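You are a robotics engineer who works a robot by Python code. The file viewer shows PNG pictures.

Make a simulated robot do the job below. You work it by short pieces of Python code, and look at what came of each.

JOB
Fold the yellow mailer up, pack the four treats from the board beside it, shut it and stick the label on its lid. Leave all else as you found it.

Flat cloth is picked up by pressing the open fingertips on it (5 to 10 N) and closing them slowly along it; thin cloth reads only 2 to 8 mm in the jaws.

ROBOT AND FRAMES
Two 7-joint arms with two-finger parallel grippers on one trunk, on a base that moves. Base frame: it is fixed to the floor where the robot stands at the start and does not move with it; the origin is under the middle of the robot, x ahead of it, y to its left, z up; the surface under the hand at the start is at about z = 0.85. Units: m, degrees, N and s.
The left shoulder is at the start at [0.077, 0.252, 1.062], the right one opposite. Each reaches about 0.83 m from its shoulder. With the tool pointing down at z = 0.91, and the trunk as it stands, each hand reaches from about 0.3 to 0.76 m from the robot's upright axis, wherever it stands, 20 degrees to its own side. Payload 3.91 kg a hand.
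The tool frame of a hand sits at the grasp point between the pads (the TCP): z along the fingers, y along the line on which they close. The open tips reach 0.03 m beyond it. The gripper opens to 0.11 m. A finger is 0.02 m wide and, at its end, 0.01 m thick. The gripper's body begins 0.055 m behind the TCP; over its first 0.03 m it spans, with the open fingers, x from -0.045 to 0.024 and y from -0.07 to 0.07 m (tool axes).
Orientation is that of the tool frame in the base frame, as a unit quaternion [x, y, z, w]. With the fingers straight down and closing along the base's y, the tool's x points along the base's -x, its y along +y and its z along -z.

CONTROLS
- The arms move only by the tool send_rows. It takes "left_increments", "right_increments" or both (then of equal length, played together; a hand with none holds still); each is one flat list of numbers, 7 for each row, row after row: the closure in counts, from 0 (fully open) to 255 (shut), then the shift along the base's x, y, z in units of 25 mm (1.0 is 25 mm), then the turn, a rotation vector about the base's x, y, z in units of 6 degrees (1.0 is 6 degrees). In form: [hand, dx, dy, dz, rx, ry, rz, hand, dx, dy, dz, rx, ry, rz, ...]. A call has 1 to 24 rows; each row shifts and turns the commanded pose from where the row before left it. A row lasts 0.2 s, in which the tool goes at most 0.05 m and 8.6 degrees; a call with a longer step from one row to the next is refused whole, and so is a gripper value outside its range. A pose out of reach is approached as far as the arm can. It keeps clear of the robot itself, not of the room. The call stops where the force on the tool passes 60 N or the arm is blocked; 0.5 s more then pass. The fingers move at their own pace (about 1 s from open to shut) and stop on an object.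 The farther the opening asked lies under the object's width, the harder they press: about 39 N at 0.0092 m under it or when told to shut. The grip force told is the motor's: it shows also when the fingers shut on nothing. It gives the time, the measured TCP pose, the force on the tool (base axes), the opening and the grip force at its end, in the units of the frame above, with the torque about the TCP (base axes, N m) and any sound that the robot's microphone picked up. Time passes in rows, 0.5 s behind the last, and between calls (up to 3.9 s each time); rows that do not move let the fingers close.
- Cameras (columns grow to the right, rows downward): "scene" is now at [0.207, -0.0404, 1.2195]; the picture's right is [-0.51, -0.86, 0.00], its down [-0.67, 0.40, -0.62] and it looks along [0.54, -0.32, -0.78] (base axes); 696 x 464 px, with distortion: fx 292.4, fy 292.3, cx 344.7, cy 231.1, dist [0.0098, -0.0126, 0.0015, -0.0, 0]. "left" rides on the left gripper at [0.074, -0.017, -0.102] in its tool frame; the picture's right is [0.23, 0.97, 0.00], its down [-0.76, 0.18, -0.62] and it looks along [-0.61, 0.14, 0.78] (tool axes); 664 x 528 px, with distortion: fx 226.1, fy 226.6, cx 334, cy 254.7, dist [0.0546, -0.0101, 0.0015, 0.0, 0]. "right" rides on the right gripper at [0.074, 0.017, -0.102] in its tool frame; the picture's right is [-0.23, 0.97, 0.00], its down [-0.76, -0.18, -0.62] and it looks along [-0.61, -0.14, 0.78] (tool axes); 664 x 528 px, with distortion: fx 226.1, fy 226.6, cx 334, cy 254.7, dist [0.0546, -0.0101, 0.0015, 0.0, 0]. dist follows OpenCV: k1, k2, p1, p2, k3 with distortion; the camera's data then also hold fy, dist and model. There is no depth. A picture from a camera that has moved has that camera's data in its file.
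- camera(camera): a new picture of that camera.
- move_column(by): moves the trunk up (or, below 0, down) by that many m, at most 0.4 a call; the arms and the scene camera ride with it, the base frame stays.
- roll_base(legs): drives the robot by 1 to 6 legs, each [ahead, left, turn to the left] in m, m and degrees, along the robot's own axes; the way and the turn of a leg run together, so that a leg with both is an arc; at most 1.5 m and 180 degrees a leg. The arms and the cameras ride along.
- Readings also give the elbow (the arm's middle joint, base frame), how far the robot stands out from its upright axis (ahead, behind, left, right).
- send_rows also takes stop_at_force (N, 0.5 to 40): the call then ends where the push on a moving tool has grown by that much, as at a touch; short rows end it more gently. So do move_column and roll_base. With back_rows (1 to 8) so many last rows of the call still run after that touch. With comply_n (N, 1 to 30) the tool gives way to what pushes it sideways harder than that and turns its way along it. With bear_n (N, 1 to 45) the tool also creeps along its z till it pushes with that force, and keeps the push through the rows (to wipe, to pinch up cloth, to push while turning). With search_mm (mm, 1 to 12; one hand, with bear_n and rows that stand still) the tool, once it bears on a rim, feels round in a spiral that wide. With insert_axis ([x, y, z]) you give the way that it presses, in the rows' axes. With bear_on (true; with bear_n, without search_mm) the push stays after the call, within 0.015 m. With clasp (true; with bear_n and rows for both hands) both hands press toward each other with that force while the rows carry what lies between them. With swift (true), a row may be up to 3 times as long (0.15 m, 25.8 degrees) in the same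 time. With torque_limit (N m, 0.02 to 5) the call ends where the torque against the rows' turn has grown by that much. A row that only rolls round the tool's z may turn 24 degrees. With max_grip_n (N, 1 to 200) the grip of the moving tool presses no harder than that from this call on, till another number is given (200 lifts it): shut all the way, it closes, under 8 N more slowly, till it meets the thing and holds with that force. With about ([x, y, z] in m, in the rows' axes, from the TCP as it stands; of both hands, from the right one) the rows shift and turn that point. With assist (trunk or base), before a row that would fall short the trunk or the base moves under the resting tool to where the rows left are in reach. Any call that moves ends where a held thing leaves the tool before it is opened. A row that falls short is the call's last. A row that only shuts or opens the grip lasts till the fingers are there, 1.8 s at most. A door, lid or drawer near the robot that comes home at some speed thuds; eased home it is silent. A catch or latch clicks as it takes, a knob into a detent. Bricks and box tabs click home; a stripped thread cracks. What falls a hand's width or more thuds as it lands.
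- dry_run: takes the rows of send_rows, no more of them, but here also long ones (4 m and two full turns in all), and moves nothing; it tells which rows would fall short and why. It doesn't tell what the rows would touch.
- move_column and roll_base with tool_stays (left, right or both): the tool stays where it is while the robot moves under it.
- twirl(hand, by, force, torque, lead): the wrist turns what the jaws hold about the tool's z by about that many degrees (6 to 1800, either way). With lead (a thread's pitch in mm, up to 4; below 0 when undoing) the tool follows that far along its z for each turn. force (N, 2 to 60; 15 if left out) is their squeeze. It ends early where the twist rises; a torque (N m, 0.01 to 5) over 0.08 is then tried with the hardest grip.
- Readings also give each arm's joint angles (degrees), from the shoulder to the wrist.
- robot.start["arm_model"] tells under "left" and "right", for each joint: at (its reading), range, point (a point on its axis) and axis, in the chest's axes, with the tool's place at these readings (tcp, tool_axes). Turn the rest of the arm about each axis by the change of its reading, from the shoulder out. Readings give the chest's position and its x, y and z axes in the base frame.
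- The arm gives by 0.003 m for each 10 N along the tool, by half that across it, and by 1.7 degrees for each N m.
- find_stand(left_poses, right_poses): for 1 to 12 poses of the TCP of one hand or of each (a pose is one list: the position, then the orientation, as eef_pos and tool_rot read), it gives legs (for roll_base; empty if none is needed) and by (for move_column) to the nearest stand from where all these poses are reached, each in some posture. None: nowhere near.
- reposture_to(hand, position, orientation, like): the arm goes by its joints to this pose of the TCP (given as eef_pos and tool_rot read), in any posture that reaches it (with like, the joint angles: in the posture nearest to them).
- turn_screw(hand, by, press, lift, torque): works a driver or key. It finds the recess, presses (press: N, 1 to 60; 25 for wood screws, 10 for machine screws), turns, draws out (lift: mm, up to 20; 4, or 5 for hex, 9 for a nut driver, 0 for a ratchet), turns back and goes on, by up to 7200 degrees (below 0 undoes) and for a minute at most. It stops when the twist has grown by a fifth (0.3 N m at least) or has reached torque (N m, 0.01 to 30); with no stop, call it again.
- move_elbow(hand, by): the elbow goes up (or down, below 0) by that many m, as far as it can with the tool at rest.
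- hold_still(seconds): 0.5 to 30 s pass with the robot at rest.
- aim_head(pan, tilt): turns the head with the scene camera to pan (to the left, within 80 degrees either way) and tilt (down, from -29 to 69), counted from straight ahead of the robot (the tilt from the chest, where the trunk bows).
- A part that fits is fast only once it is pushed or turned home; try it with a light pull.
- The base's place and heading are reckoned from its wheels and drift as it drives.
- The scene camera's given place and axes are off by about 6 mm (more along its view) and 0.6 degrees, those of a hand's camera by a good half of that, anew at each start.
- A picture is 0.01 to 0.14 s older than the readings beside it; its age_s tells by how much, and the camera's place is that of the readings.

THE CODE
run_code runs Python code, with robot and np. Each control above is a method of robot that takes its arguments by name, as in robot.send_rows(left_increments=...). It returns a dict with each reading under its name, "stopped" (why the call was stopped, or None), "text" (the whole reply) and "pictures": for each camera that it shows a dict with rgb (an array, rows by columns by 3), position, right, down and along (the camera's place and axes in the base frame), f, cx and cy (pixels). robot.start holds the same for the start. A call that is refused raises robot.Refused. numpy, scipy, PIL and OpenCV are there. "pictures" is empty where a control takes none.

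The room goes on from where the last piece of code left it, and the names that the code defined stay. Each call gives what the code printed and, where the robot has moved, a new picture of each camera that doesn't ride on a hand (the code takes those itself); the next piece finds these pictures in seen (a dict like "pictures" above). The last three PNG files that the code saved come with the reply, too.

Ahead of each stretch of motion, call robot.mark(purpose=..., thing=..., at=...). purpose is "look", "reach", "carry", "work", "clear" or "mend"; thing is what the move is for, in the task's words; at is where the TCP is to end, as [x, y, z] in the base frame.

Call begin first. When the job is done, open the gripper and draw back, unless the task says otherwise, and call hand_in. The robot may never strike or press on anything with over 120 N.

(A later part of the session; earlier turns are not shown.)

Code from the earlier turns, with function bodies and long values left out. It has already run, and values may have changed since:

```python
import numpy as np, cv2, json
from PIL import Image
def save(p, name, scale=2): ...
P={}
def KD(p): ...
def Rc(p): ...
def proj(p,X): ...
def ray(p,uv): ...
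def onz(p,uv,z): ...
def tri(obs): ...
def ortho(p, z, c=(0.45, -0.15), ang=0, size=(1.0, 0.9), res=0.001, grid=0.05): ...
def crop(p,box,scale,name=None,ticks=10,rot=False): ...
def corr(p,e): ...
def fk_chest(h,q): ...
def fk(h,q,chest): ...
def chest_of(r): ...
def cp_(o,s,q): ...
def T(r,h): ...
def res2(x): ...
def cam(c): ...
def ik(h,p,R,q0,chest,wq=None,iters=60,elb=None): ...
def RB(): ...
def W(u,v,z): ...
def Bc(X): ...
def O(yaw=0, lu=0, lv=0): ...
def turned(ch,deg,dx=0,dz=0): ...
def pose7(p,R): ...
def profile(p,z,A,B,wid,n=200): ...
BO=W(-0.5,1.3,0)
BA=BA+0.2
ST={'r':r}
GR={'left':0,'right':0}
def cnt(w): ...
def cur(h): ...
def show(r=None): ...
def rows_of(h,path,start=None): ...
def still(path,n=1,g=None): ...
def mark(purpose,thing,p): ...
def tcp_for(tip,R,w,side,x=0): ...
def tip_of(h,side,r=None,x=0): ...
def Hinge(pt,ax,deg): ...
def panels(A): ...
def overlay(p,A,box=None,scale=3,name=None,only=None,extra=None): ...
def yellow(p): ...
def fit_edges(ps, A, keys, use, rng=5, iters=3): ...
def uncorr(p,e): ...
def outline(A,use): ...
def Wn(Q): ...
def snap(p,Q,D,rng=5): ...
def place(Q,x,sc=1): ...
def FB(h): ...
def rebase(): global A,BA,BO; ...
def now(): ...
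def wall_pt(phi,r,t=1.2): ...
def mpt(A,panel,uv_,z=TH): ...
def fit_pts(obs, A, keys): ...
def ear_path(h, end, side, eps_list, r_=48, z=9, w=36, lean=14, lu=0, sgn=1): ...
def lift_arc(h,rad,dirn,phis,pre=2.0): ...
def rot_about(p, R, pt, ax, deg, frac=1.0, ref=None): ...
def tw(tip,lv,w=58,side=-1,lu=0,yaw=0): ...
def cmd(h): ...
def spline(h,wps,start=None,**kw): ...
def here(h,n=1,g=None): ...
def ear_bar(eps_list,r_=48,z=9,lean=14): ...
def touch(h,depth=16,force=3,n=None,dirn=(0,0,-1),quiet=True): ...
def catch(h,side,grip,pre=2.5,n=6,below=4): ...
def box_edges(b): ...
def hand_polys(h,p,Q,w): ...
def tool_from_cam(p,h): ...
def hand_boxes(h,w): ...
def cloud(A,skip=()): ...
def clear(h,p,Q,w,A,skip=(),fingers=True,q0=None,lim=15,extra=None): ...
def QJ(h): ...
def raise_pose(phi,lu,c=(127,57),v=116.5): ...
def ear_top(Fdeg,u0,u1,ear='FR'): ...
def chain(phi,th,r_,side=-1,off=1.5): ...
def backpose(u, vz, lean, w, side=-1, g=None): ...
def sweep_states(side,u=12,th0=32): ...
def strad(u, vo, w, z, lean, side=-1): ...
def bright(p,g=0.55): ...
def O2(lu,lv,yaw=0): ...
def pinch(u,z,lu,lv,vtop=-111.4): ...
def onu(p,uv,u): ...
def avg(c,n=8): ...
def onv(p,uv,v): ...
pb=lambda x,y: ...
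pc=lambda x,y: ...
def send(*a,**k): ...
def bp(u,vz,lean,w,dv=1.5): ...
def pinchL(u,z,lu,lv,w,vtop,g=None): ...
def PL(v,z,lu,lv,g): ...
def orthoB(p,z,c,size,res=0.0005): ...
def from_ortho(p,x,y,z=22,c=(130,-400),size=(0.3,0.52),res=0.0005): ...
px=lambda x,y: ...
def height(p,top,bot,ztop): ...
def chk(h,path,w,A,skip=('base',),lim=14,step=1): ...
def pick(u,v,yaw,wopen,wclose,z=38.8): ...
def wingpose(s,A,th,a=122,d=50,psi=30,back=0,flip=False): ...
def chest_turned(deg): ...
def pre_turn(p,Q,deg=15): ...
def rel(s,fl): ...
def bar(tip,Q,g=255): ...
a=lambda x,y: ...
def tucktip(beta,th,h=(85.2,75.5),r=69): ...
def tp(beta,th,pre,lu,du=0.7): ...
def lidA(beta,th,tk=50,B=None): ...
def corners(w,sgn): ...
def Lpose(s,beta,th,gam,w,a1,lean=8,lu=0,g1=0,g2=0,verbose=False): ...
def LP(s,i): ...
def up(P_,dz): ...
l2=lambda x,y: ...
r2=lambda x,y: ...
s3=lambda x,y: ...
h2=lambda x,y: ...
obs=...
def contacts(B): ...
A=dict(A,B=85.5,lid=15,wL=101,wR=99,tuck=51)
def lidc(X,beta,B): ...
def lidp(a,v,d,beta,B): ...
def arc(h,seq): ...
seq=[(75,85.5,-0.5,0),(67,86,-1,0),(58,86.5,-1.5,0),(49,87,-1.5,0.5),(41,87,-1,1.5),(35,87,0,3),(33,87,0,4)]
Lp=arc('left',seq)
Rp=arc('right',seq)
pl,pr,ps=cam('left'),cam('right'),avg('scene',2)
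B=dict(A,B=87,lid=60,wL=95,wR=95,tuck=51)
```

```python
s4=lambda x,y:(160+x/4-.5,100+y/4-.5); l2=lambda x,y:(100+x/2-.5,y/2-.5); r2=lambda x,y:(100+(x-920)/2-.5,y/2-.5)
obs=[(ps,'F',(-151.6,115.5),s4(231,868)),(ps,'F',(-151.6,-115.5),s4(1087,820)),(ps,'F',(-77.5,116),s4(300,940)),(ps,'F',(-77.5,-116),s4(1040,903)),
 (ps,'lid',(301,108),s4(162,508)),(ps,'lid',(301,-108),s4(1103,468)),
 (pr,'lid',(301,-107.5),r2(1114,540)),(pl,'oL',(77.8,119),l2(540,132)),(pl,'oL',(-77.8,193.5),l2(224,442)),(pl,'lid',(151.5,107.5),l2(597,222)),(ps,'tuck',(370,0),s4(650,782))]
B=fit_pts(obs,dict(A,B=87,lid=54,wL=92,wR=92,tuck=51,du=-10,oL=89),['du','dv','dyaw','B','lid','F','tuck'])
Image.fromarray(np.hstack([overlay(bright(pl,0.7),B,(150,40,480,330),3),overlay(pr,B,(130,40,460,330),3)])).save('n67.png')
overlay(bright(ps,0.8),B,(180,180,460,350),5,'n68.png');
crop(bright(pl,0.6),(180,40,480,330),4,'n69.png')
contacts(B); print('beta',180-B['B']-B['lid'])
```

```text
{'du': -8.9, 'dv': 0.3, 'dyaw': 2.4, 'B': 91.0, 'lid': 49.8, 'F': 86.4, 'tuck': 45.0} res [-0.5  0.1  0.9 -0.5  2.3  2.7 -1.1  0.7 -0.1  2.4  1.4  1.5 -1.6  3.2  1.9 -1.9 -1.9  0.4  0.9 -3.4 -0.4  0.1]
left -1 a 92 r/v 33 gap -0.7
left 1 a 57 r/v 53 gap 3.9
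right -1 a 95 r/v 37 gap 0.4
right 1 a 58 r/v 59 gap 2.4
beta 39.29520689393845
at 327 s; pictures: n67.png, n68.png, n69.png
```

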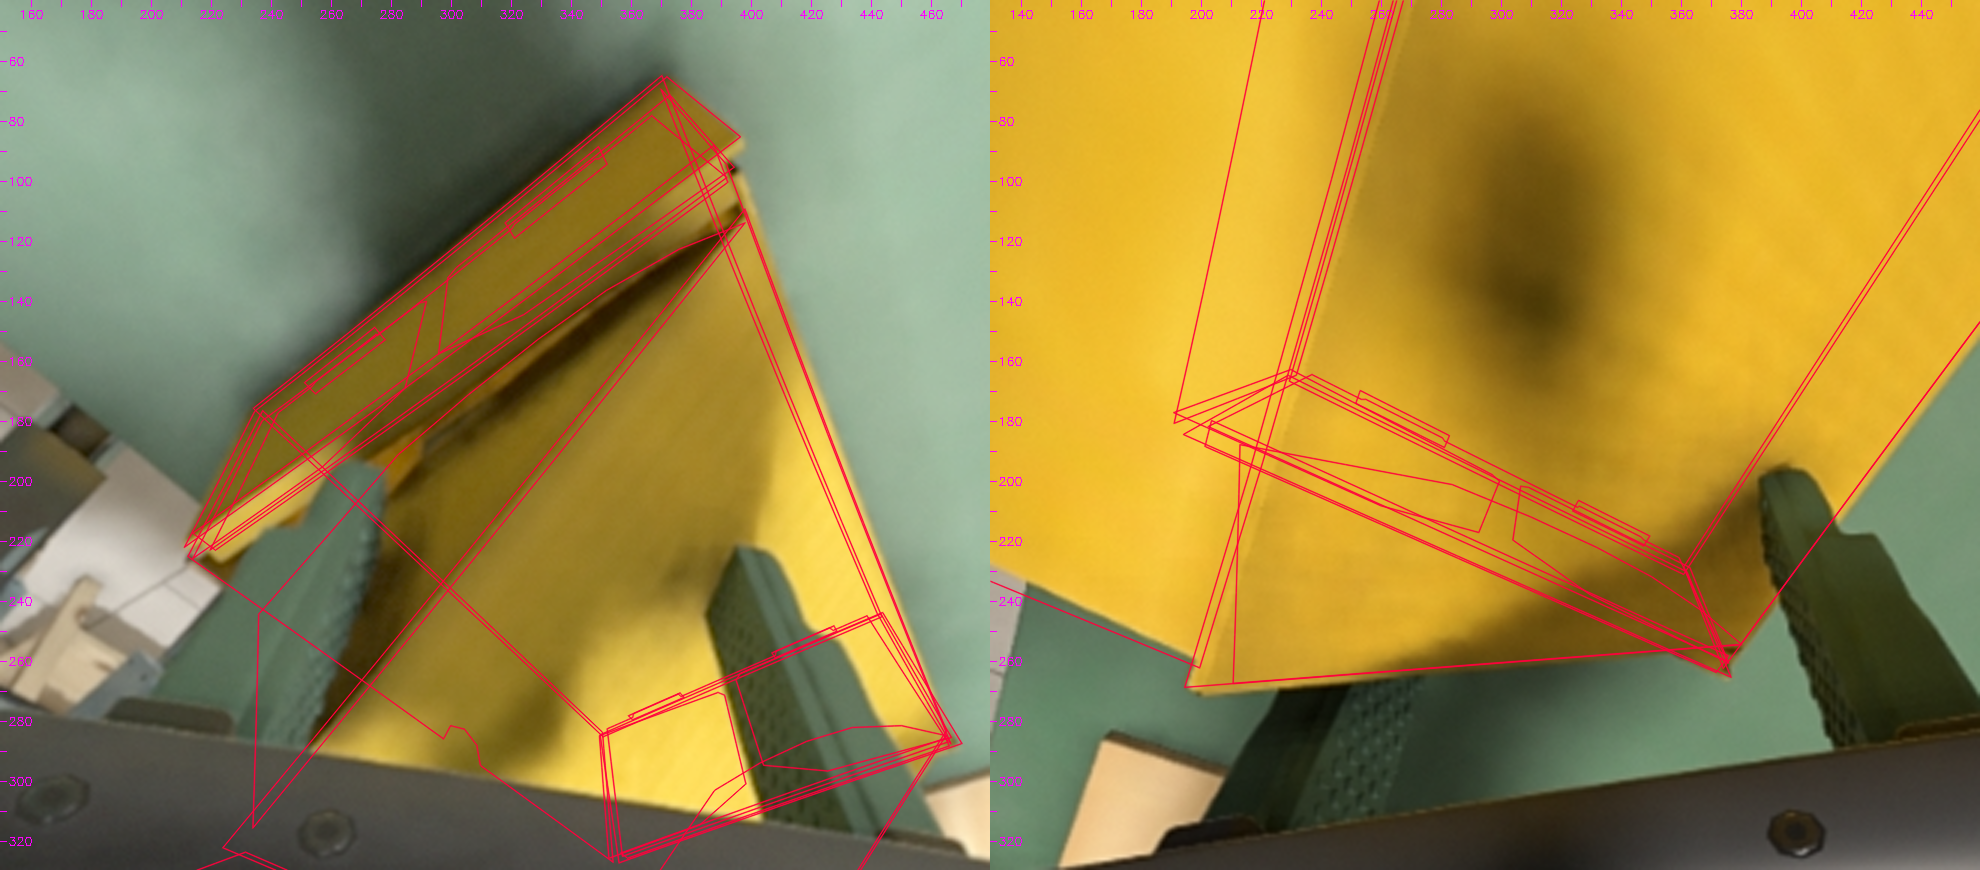

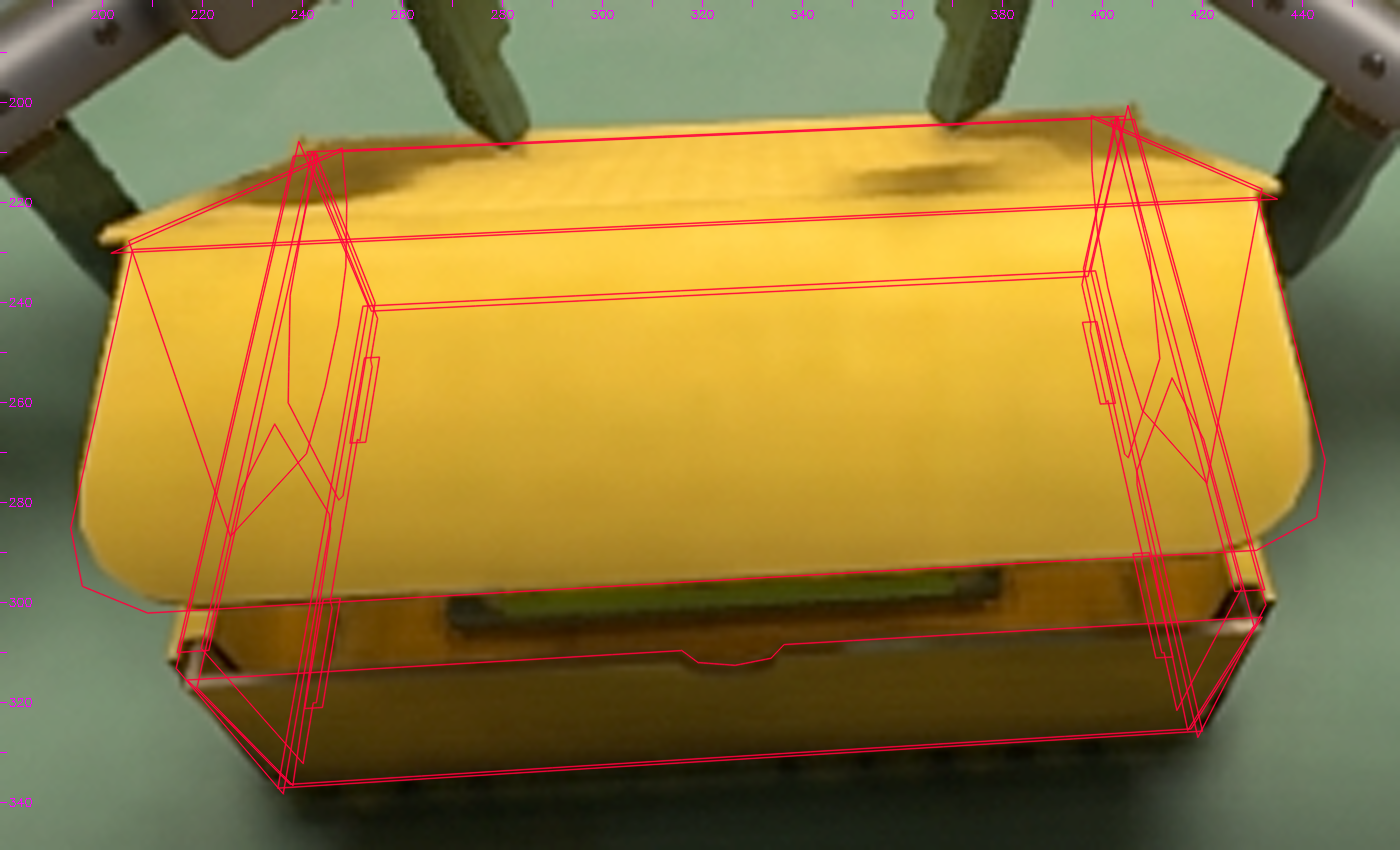

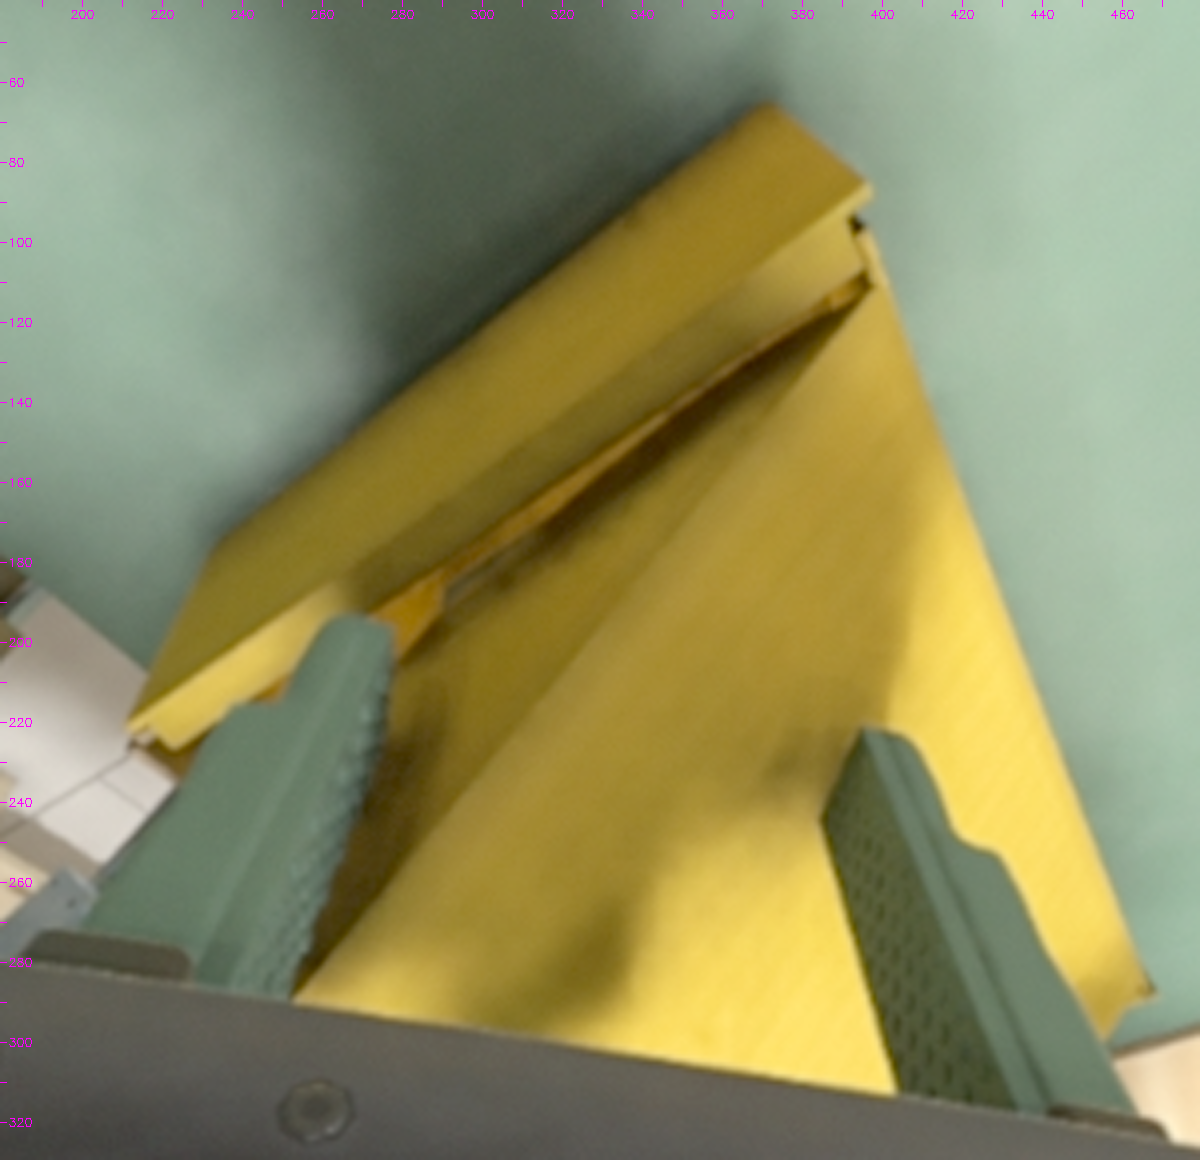

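```python
A=dict(B,wL=92,wR=92,oL=90); rebase(); print({k:round(float(A[k]),1) for k in('B','lid','tuck','F')}); show()
print('scene cam',Bc(ps['position'])); print(hand_boxes('right',0))
def mA(beta,th,Bw=91): return dict(A,B=Bw,lid=180-Bw-beta,tuck=th)
def tuckpose(beta,th,Q,r=48,v=-5,gap=0,g=255):
    M=panels(mA(beta,th))['tuck'][0]; Qb=RB().T@Q; c=np.array([[x,y,29.5] for x in(-9,9) for y in(-9,9)])@Qb.T
    k=c[np.argmax(c@M[:3,2])]; pt=(M@np.array([301+r,v,-gap,1]))[:3]; p=pt-k; p[1]=v-c.mean(0)[1]
    return W(*p),Q,g
Qr=O2(-3,-14,-10)
b0=39.3
pR,QR=cmd('right'); pL,QL=cmd('left')
tipL=tip_of('left',1); print('tipL',tipL)
Rw=[(pR+RB()@np.array([0,-4,30])/1000,QR,GR['right']),(W(-18,-85,212),O2(-1,-10,-36),GR['right']+30),(W(-62,-48,218),O2(-2,-13,-18),220),tuckpose(b0,46,Qr,gap=9)]
Rw2=[tuckpose(b0,th,Qr) for th in(50,60,72,84,95,104)]
Rp=spline('right',Rw,n=9)+Rw2
Lend=rot_about(pL,QL,tipL,(0,0,1),-14); Lp=spline('left',[Lend+(GR['left'],)],n=4,smooth=False); Lp=still(Lp,len(Rp)-4)
send(L=Lp,R=Rp,dry=True)
def handcloud(h,p,Q,w):
    X=[]
    for b in hand_boxes(h,w).values():
        X+=[[x,y,z] for x in np.linspace(b[0],b[1],5) for y in np.linspace(b[2],b[3],7) for z in np.linspace(b[4],b[5],5)]
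    return Bc(p)+np.array(X)@(RB().T@Q).T
LC=handcloud('left',Lend[0],Lend[1],73); q=QJ('right')
for i,x in enumerate(Rp):
    th=45 if i<9 else (50,60,72,84,95,104)[i-9]
    c,q=clear('right',x[0],x[1],110*(1-x[2]/255),mA(b0,th),skip=('base',),q0=q,lim=25,extra={'LH':LC}); print(i,np.round(Bc(x[0])),round(x[2]),c[:4])
print(np.round(q))
for b,th in((39,104),(33,104),(27,103),(22,101)):
    x=tuckpose(b,th,Qr); c,q=clear('right',x[0],x[1],0,mA(b,th),skip=('base',),q0=q,lim=25,extra={'LH':LC}); print(b,np.round(Bc(x[0])),c[:4],'tip',np.round(mpt(mA(b,th),'tuck',(370,0),0)))
print('wall top inner',mpt(A,'F',(-151.6,50)))
```

```text
{'B': 91.0, 'lid': 49.8, 'tuck': 45.0, 'F': 86.4}
t 326.6 stopped: None
  left uvz [ 15.5  89.9 140.3] yaw -136.1 lu 0.3 lv 8.5 F [-0.   0.1  5.5] T [-0.23 -0.08 -0.08] w 73.7 g 2.0 q [148, 37, -100, 115, -67, 78, 122]
  right uvz [ 11.5 -93.5 139.3] yaw -48.6 lu -0.6 lv -8.3 F [-0.4 -0.7  2.4] T [ 0.06 -0.09  0.02] w 73.3 g 1.5 q [137, 31, -87, 110, 107, -87, 125]
  > left joints allow a turn about the tool's z of: [300.0, -60.0]
  > right joints allow a turn about the tool's z of: [50.0, -300.0]
scene cam [-216.92829801  -10.99323083  372.68109254]
{'tip1': (-10, 10, 0.0, 10.0, 5, 30), 'fin1': (-10, 10, 0.0, 15.0, -45, 5), 'car1': (-15, 15, 0.0, 17.0, -70, -43), 'tip-1': (-10, 10, -10.0, 0.0, 5, 30), 'fin-1': (-10, 10, -15.0, 0.0, -45, 5), 'car-1': (-15, 15, -17.0, -0.0, -70, -43), 'rail': (-24, 24, -52, 52, -73, -55), 'house': (-24, 24, -52, 52, -108, -73), 'side': (-46, -26, -15, 15, -108, -72), 'neck': (-38, 38, -38, 38, -150, -112), 'wrist': (-42, 42, -42, 42, -230, -150), 'cam': (60, 98, 0, 34, -126, -90), 'arm': (20, 80, -8, 8, -150, -115)}
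tipL [ 40.72166352  59.02661207 114.41564924]
dry 15 rows: every row is in reach
0 [ 11. -94. 153.] 86 [(0.8, 'tip-1', 'wR'), (3.4, 'fin-1', 'wR'), (4.1, 'fin-1', 'lid'), (8.0, 'tip-1', 'lid')]
1 [  4. -93. 179.] 116 [(-3.0, 'tip-1', 'wR'), (-2.3, 'tip-1', 'lid'), (7.2, 'fin-1', 'lid'), (7.2, 'fin-1', 'wR')]
2 [-11. -88. 201.] 116 [(-3.0, 'tip-1', 'lid'), (-1.4, 'tip-1', 'wR'), (-0.8, 'tip-1', 'tuck'), (20.4, 'fin-1', 'lid')]
3 [-26. -78. 213.] 220 [(9.3, 'tip-1', 'tuck'), (9.4, 'tip-1', 'lid'), (17.2, 'tip1', 'lid'), (17.2, 'tip1', 'tuck')]
4 [-41. -66. 215.] 220 [(9.9, 'tip-1', 'lid'), (9.9, 'tip-1', 'tuck'), (15.5, 'tip1', 'tuck'), (15.6, 'tip1', 'lid')]
5 [-56. -53. 217.] 220 [(13.0, 'tip-1', 'tuck'), (15.9, 'tip-1', 'lid'), (17.4, 'tip1', 'lid'), (17.4, 'tip1', 'tuck')]
6 [-74. -36. 214.] 255 [(13.0, 'tip-1', 'tuck'), (15.1, 'tip1', 'tuck'), (24.7, 'tip1', 'lid')]
7 [-90. -20. 209.] 255 [(9.4, 'tip-1', 'tuck'), (11.6, 'tip1', 'tuck')]
8 [-98. -12. 206.] 255 [(7.8, 'tip-1', 'tuck'), (9.8, 'tip1', 'tuck')]
9 [-97. -12. 194.] 255 [(-0.0, 'tip-1', 'tuck'), (1.8, 'tip1', 'tuck'), (22.4, 'fin-1', 'tuck')]
10 [-94. -12. 186.] 255 [(-0.1, 'tip-1', 'tuck'), (1.7, 'tip1', 'tuck'), (21.4, 'fin-1', 'tuck'), (23.9, 'fin1', 'tuck')]
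11 [-90. -12. 176.] 255 [(-0.2, 'tip-1', 'tuck'), (1.1, 'tip1', 'tuck'), (19.6, 'fin-1', 'tuck'), (21.4, 'fin1', 'tuck')]
12 [-84. -12. 169.] 255 [(-0.3, 'tip-1', 'tuck'), (0.3, 'tip1', 'tuck'), (17.1, 'fin-1', 'tuck'), (17.6, 'fin1', 'tuck')]
13 [-80. -12. 158.] 255 [(-0.7, 'tip1', 'tuck'), (0.0, 'tip-1', 'tuck'), (13.7, 'fin1', 'tuck'), (13.7, 'fin-1', 'tuck')]
14 [-74. -12. 154.] 255 [(-0.6, 'tip1', 'tuck'), (0.4, 'tip-1', 'tuck'), (10.3, 'fin1', 'tuck'), (10.9, 'fin-1', 'tuck')]
[137.  22. -81. 122. 105. -82. 109.]
39 [-74. -12. 153.] [(-0.6, 'tip1', 'tuck'), (0.4, 'tip-1', 'tuck'), (10.2, 'fin1', 'tuck'), (10.8, 'fin-1', 'tuck')] tip [-71.   0. 108.]
33 [-79. -12. 139.] [(-0.6, 'tip1', 'tuck'), (0.6, 'tip-1', 'tuck'), (7.7, 'fin1', 'tuck'), (8.9, 'fin-1', 'tuck')] tip [-74.   0.  93.]
27 [-83. -12. 124.] [(-0.5, 'tip1', 'tuck'), (0.7, 'tip-1', 'tuck'), (5.6, 'fin1', 'tuck'), (7.4, 'fin-1', 'tuck')] tip [-76.   0.  77.]
22 [-86. -12. 111.] [(-0.5, 'tip1', 'tuck'), (0.7, 'tip-1', 'tuck'), (2.9, 'tip-1', 'F'), (4.4, 'fin1', 'tuck')] tip [-78.   0.  64.]
wall top inner [-80.26398376  50.          76.02478212]
at 327 s; pictures: scene
```

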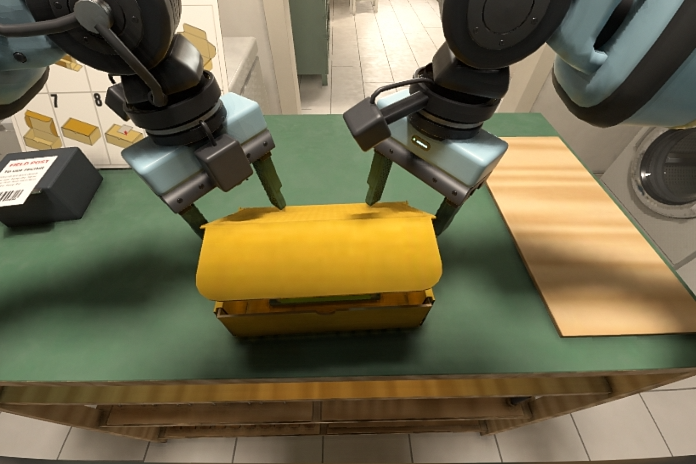

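```python
g0=GR['right']
Rw=[(pR+RB()@np.array([2,-5,35])/1000,QR),(W(2,-92,208),O2(-1,-9,-42)),(W(-45,-62,226),O2(-2,-12,-24)),tuckpose(b0,46,Qr,gap=10)[:2]]
Ra=spline('right',Rw,n=9); gs=[g0,g0,g0,170,255,255,255,255,255]; Ra=[(x[0],x[1],g) for x,g in zip(Ra,gs)]
ths=(48,57,69,81,92,101,106)
Rb_=[tuckpose(b0,th,Qr) for th in ths]
q=QJ('right')
for i,x in enumerate(Ra):
    c,q=clear('right',x[0],x[1],110*(1-gs[max(i-1,0)]/255),mA(b0,45),skip=('base',),q0=q,lim=25,extra={'LH':LC}); print(i,np.round(Bc(x[0])),round(x[2]),c[:3])
ok=True
Lp=spline('left',[Lend+(GR['left'],)],n=4,smooth=False); Lp=still(Lp,len(Ra)-4)
mark('reach','tuck flap of the mailer',Ra[-1][0])
send(L=Lp,R=Ra)
pl,pr,ps=cam('left'),cam('right'),avg('scene',2); B=mA(b0,45)
Image.fromarray(np.hstack([overlay(pl,B,(100,0,560,330),2),overlay(pr,B,(100,0,560,330),2)])).save('n70.png')
overlay(ps,B,(160,100,490,360),4,'n71.png');
```

```text
0 [ 12. -95. 154.] 86 [(0.5, 'tip-1', 'wR'), (3.8, 'fin-1', 'wR'), (4.2, 'fin-1', 'lid')]
1 [ 10. -96. 183.] 86 [(2.3, 'tip-1', 'wR'), (2.4, 'tip-1', 'lid'), (13.7, 'fin-1', 'lid')]
2 [ -0. -91. 209.] 86 [(6.6, 'tip-1', 'lid'), (7.1, 'tip-1', 'wR'), (8.9, 'tip-1', 'tuck')]
3 [-17. -80. 215.] 170 [(7.3, 'tip-1', 'lid'), (7.9, 'tip-1', 'tuck'), (10.5, 'tip-1', 'wR')]
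4 [-33. -69. 222.] 255 [(14.5, 'tip-1', 'lid'), (14.5, 'tip-1', 'tuck'), (22.1, 'tip-1', 'wR')]
5 [-51. -56. 224.] 255 [(20.4, 'tip-1', 'lid'), (20.5, 'tip-1', 'tuck'), (22.1, 'tip1', 'lid')]
6 [-73. -36. 216.] 255 [(15.0, 'tip-1', 'tuck'), (16.9, 'tip1', 'tuck'), (24.8, 'tip1', 'lid')]
7 [-90. -20. 210.] 255 [(10.8, 'tip-1', 'tuck'), (12.9, 'tip1', 'tuck')]
8 [-98. -12. 207.] 255 [(8.8, 'tip-1', 'tuck'), (10.8, 'tip1', 'tuck')]
t 328.8 stopped: None
  left uvz [ 23.8  94.4 139.5] yaw -149.9 lu 2.3 lv 7.9 F [ 1.5 -0.3  3.4] T [-0.12 -0.09  0.05] w 73.0 g 0.9 q [146, 37, -98, 112, -66, 82, 106]
  right uvz [-99.2 -10.4 207.8] yaw -10.7 lu -3.0 lv -13.9 F [-0.5 -0.4  0. ] T [ 0.   -0.01  0.02] w 0.0 g 27.8 q [142, 21, -74, 120, 112, -86, 112]
  > left joints allow a turn about the tool's z of: [280.0, -80.0]
  > right joints allow a turn about the tool's z of: [70.0, -290.0]
at 329 s; pictures: scene, n70.png, n71.png
```

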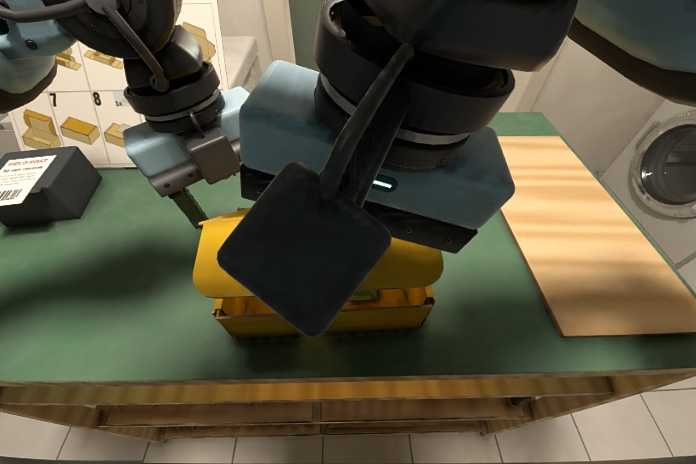

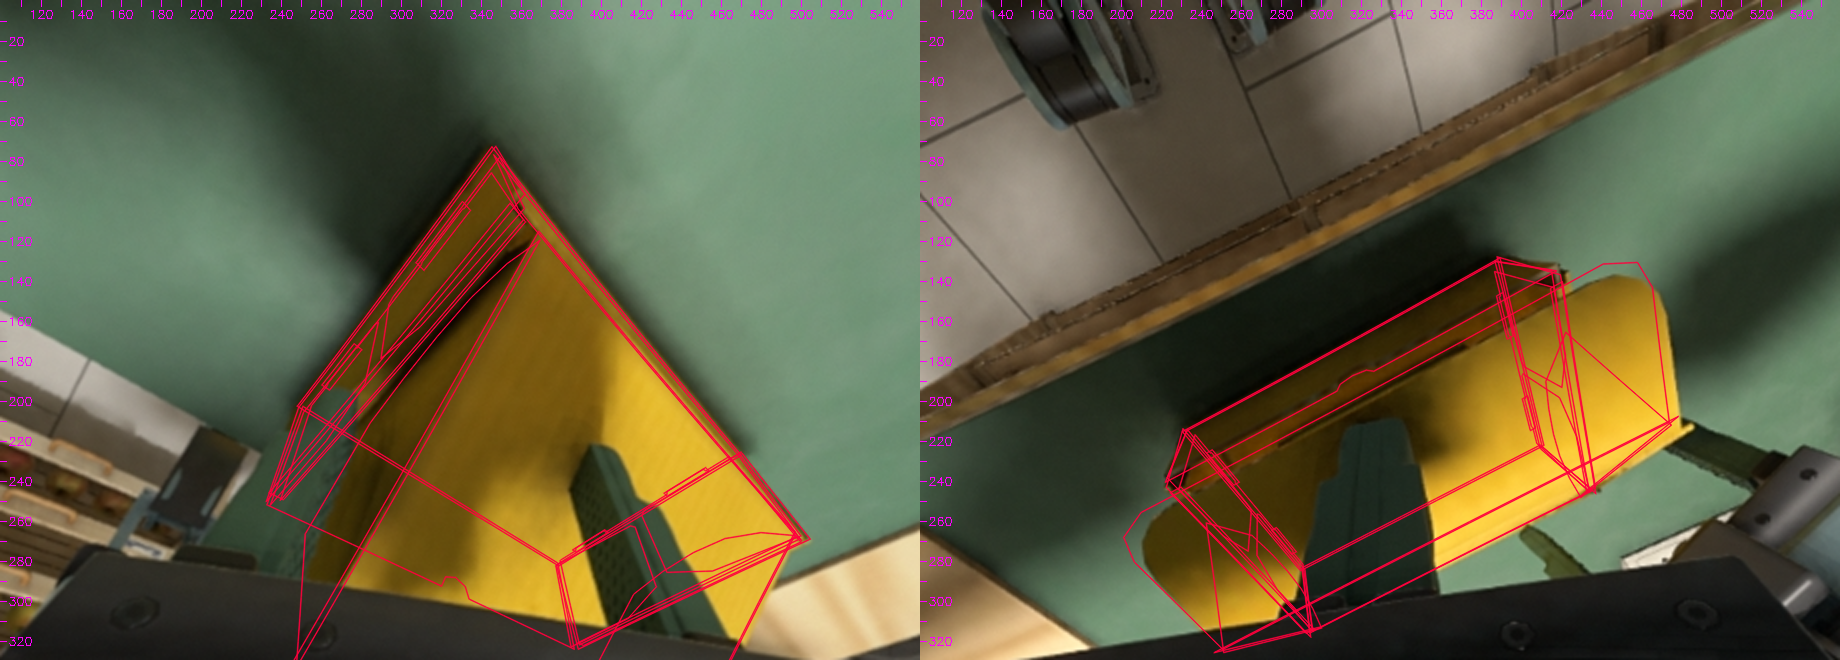

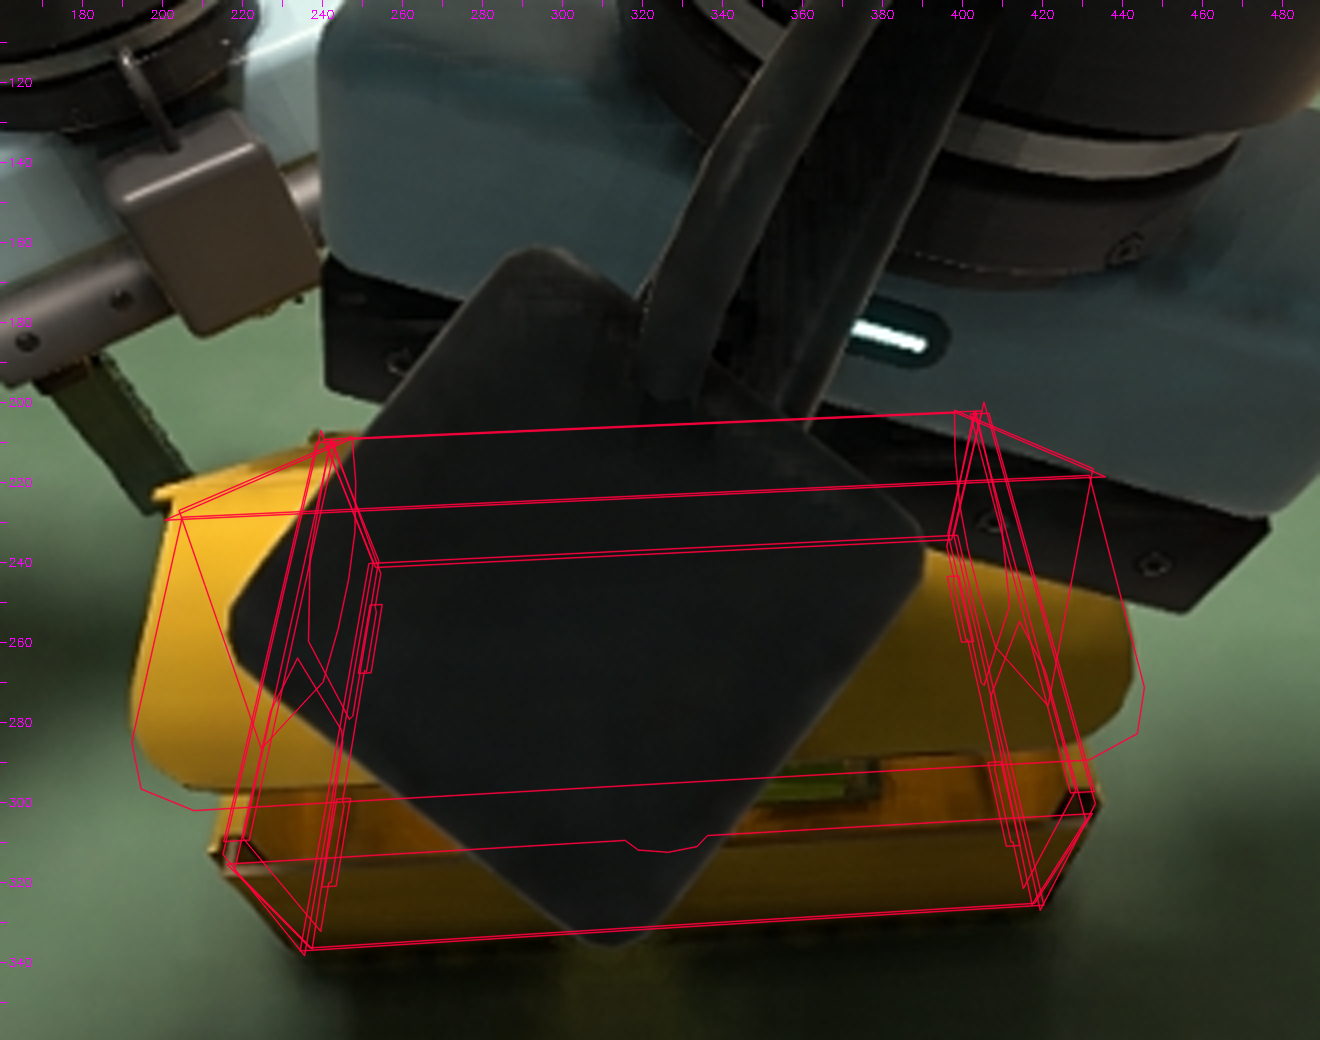

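```python
b0=40.3
Rb_=[tuckpose(b0,th,Qr) for th in (47,56,68,80,91,100,105)]
mark('work','tuck flap of the mailer: fold it in',Rb_[-1][0])
send(R=Rb_)
pl,pr,ps=cam('left'),cam('right'),avg('scene',2); B=mA(b0,105)
Image.fromarray(np.hstack([overlay(bright(ps,.7),B,(170,150,470,370),3)[:660],overlay(bright(pr,.7),B,(170,70,500,290),3)])).save('n72.png')
crop(bright(pr,.6),(170,70,500,330),4,'n73.png');
```

```text
t 330.5 stopped: None
  left uvz [ 23.7  94.4 139.5] yaw -149.8 lu 2.2 lv 7.6 F [1.3 0.8 1.5] T [-0.01 -0.06  0.05] w 73.0 g 0.2 q [146, 37, -98, 111, -66, 82, 106]
  right uvz [-73.4 -13.2 157. ] yaw -10.6 lu -3.2 lv -14.0 F [-3.3  0.2  1.5] T [0.01 0.08 0.01] w 0.0 g 28.4 q [138, 22, -80, 121, 105, -82, 109]
  > right joints allow a turn about the tool's z of: [80.0, -280.0]
at 331 s; pictures: scene, n72.png, n73.png
```

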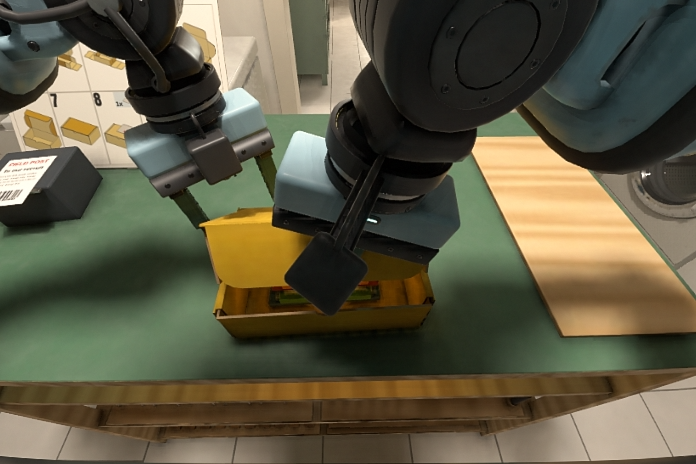

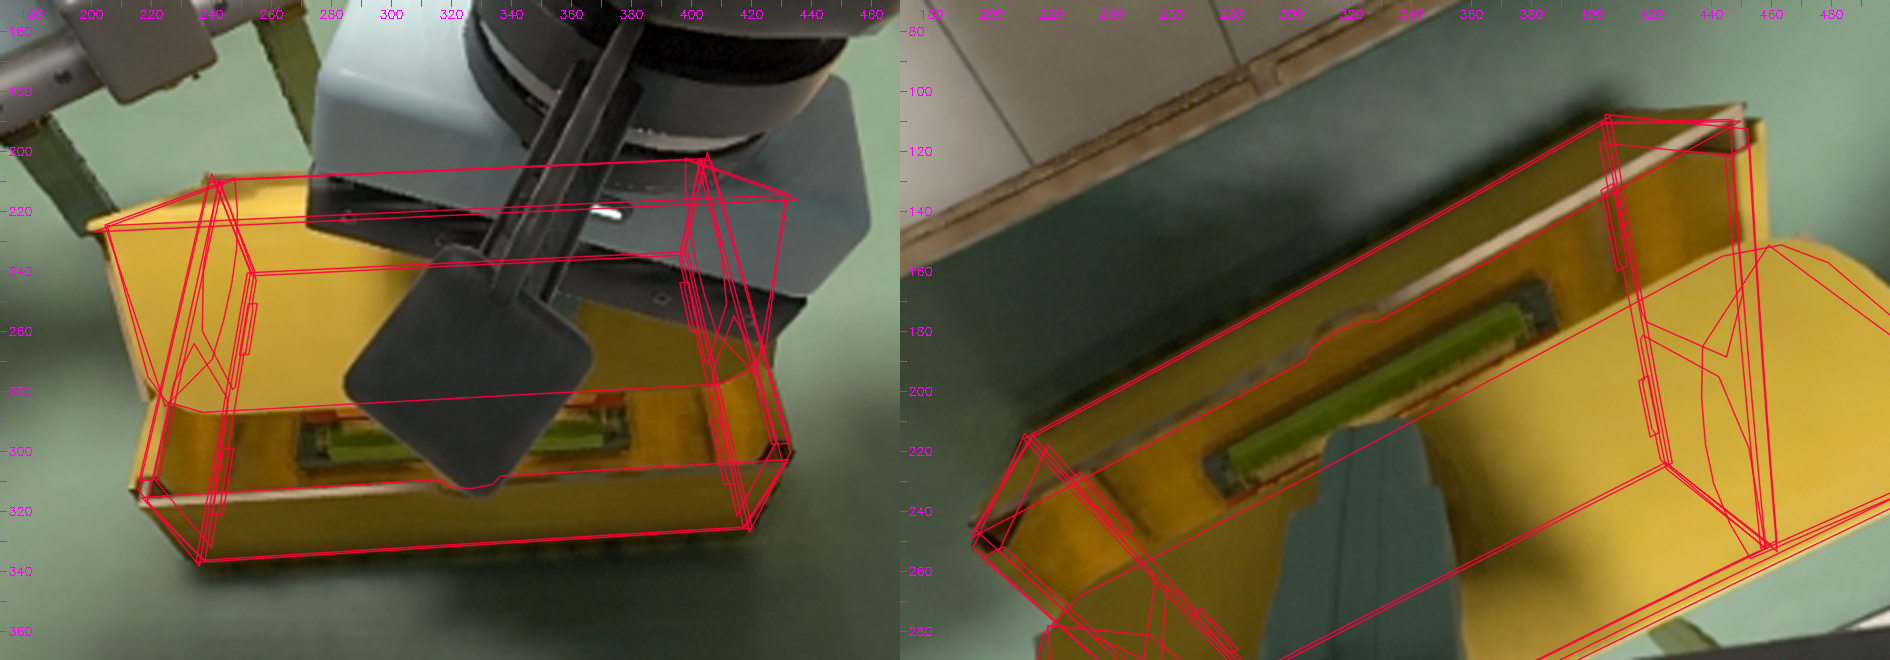

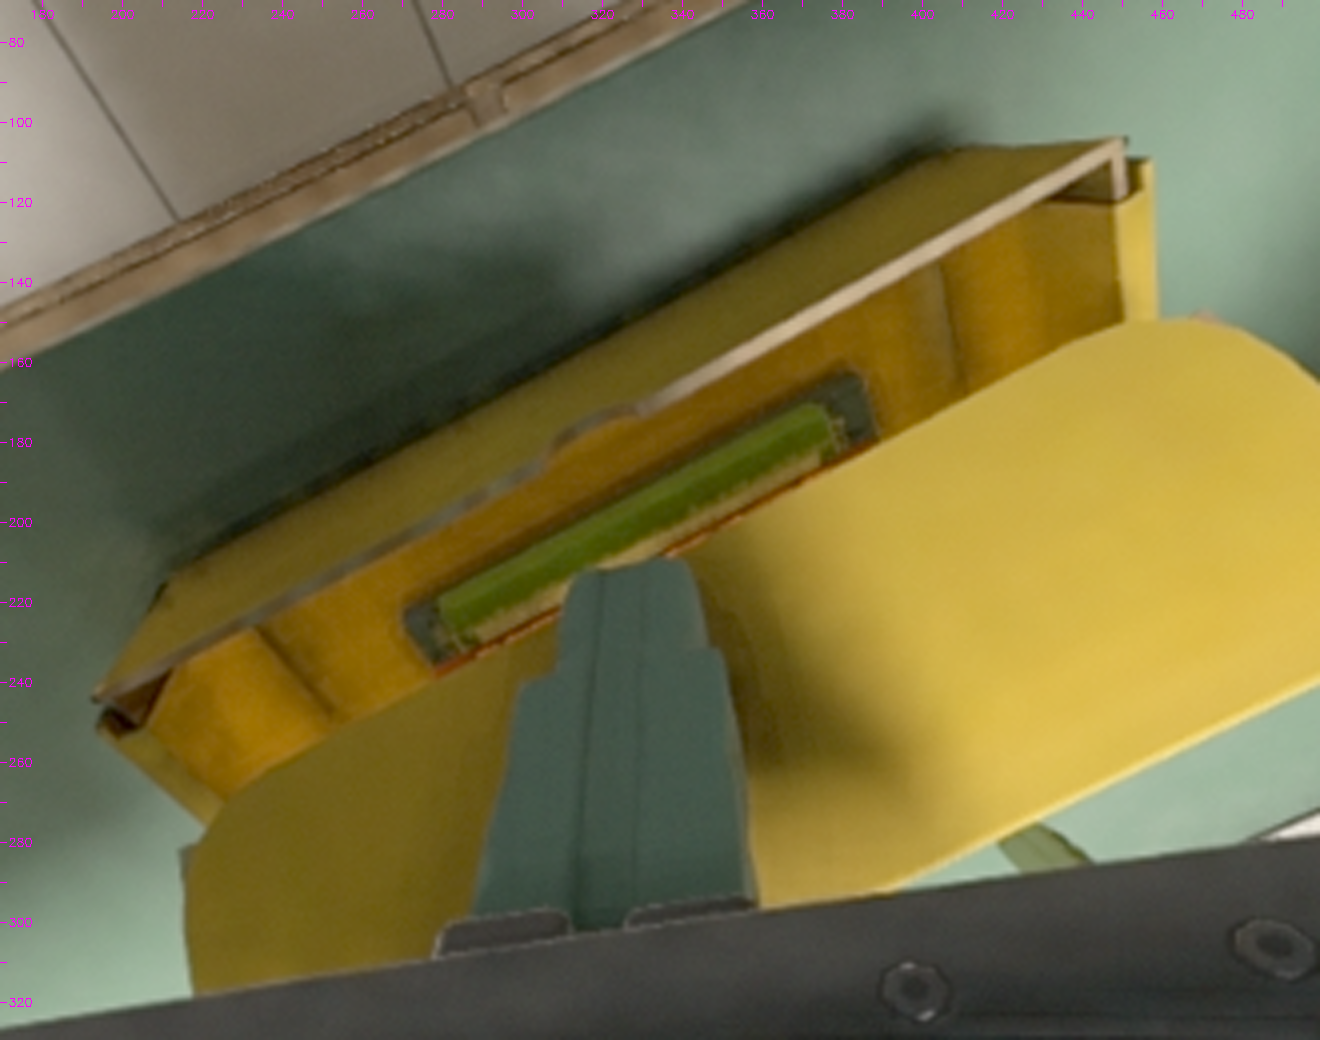

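```python
pL,QL=cmd('left'); hinge=lidp(0,0,0,40,91); tipL=tip_of('left',1); print(hinge,tipL,lidc(tipL,40.3,91))
def Lat(beta):
    p,Q=rot_about(pL,QL,hinge,(0,1,0),-(40.3-beta),frac=0,ref=tipL+[-5,0,-3]); return (p,Q,GR['left'])
bs=((38,105),(33.5,105.5),(29,105.5),(25.5,105),(23.5,104))
Lp=[Lat(b) for b,_ in bs]; Rp=[tuckpose(b,th,Qr) for b,th in bs]
for (b,th),x,y in zip(bs,Lp,Rp):
    print(b,np.round(Bc(x[0])),np.round(Bc(y[0])),clear('left',x[0],x[1],73,mA(b,th),skip=('base',),lim=15)[0][:4],clear('right',y[0],y[1],0,mA(b,th),skip=('base',),lim=10)[0][:4])
assert Bc(Lp[-1][0])[2]<135
mark('work','lid of the mailer: lead the tuck flap in behind the front wall',Rp[-1][0])
send(L=Lp,R=Rp)
pl,pr,ps=cam('left'),cam('right'),avg('scene',2); B=mA(23.5,104)
Image.fromarray(np.hstack([overlay(bright(ps,.7),B,(170,150,470,370),3)[:660],overlay(bright(pl,.7),B,(170,70,500,290),3)])).save('n74.png')
crop(bright(pr,.6),(130,40,540,330),3,'n75.png');
```

```text
[76.16590513  0.         76.90786093] [ 40.83227916  59.02117727 113.2861165 ] [[50.48320455 59.02117727 -4.89109881]]
38 [ 25.  93. 136.] [-74. -12. 151.] [(1.4, 'tip1', 'lid'), (9.5, 'tip-1', 'wL'), (11.8, 'fin-1', 'wL'), (12.5, 'fin-1', 'lid')] [(-0.6, 'tip1', 'tuck'), (0.5, 'tip-1', 'tuck'), (9.4, 'fin1', 'tuck')]
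33.5 [ 23.  93. 132.] [-77. -12. 140.] [(1.4, 'tip1', 'lid'), (9.1, 'tip-1', 'wL'), (12.0, 'fin-1', 'lid'), (12.0, 'fin-1', 'wL')] [(-0.5, 'tip1', 'tuck'), (0.6, 'tip-1', 'tuck'), (7.3, 'fin1', 'tuck'), (8.6, 'fin-1', 'tuck')]
29 [ 21.  93. 129.] [-80. -12. 128.] [(1.5, 'tip1', 'lid'), (9.4, 'tip-1', 'wL'), (11.5, 'tip-1', 'lid'), (11.6, 'fin-1', 'lid')] [(-0.5, 'tip1', 'tuck'), (0.7, 'tip-1', 'tuck'), (5.4, 'fin1', 'tuck'), (7.2, 'fin-1', 'tuck')]
25.5 [ 19.  93. 126.] [-81. -12. 120.] [(1.6, 'tip1', 'lid'), (9.4, 'tip-1', 'wL'), (11.2, 'tip-1', 'lid'), (11.8, 'fin-1', 'lid')] [(-0.5, 'tip1', 'tuck'), (0.7, 'tip-1', 'tuck'), (4.2, 'fin1', 'tuck'), (6.3, 'fin-1', 'tuck')]
23.5 [ 18.  93. 124.] [-83. -12. 115.] [(1.6, 'tip1', 'lid'), (9.2, 'tip-1', 'wL'), (11.0, 'tip-1', 'lid'), (12.1, 'fin-1', 'lid')] [(-0.5, 'tip1', 'tuck'), (0.7, 'tip-1', 'tuck'), (3.8, 'fin1', 'tuck'), (5.9, 'fin-1', 'tuck')]
t 332.0 stopped: None
  left uvz [ 15.5  93.8 127.8] yaw -149.8 lu 2.1 lv 8.1 F [ 0.3 -0.6  5.5] T [-0.26 -0.05  0.03] w 73.1 g 0.7 q [145, 37, -99, 114, -67, 80, 108]
  right uvz [-82.8 -13.2 116.2] yaw -10.5 lu -3.3 lv -14.0 F [-3.3  0.4  0.9] T [0.01 0.09 0.01] w 0.0 g 28.1 q [134, 22, -84, 126, 99, -79, 112]
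  > left joints allow a turn about the tool's z of: [280.0, -70.0]
  > right joints allow a turn about the tool's z of: [60.0, -280.0]
at 332 s; pictures: scene, n74.png, n75.png
```

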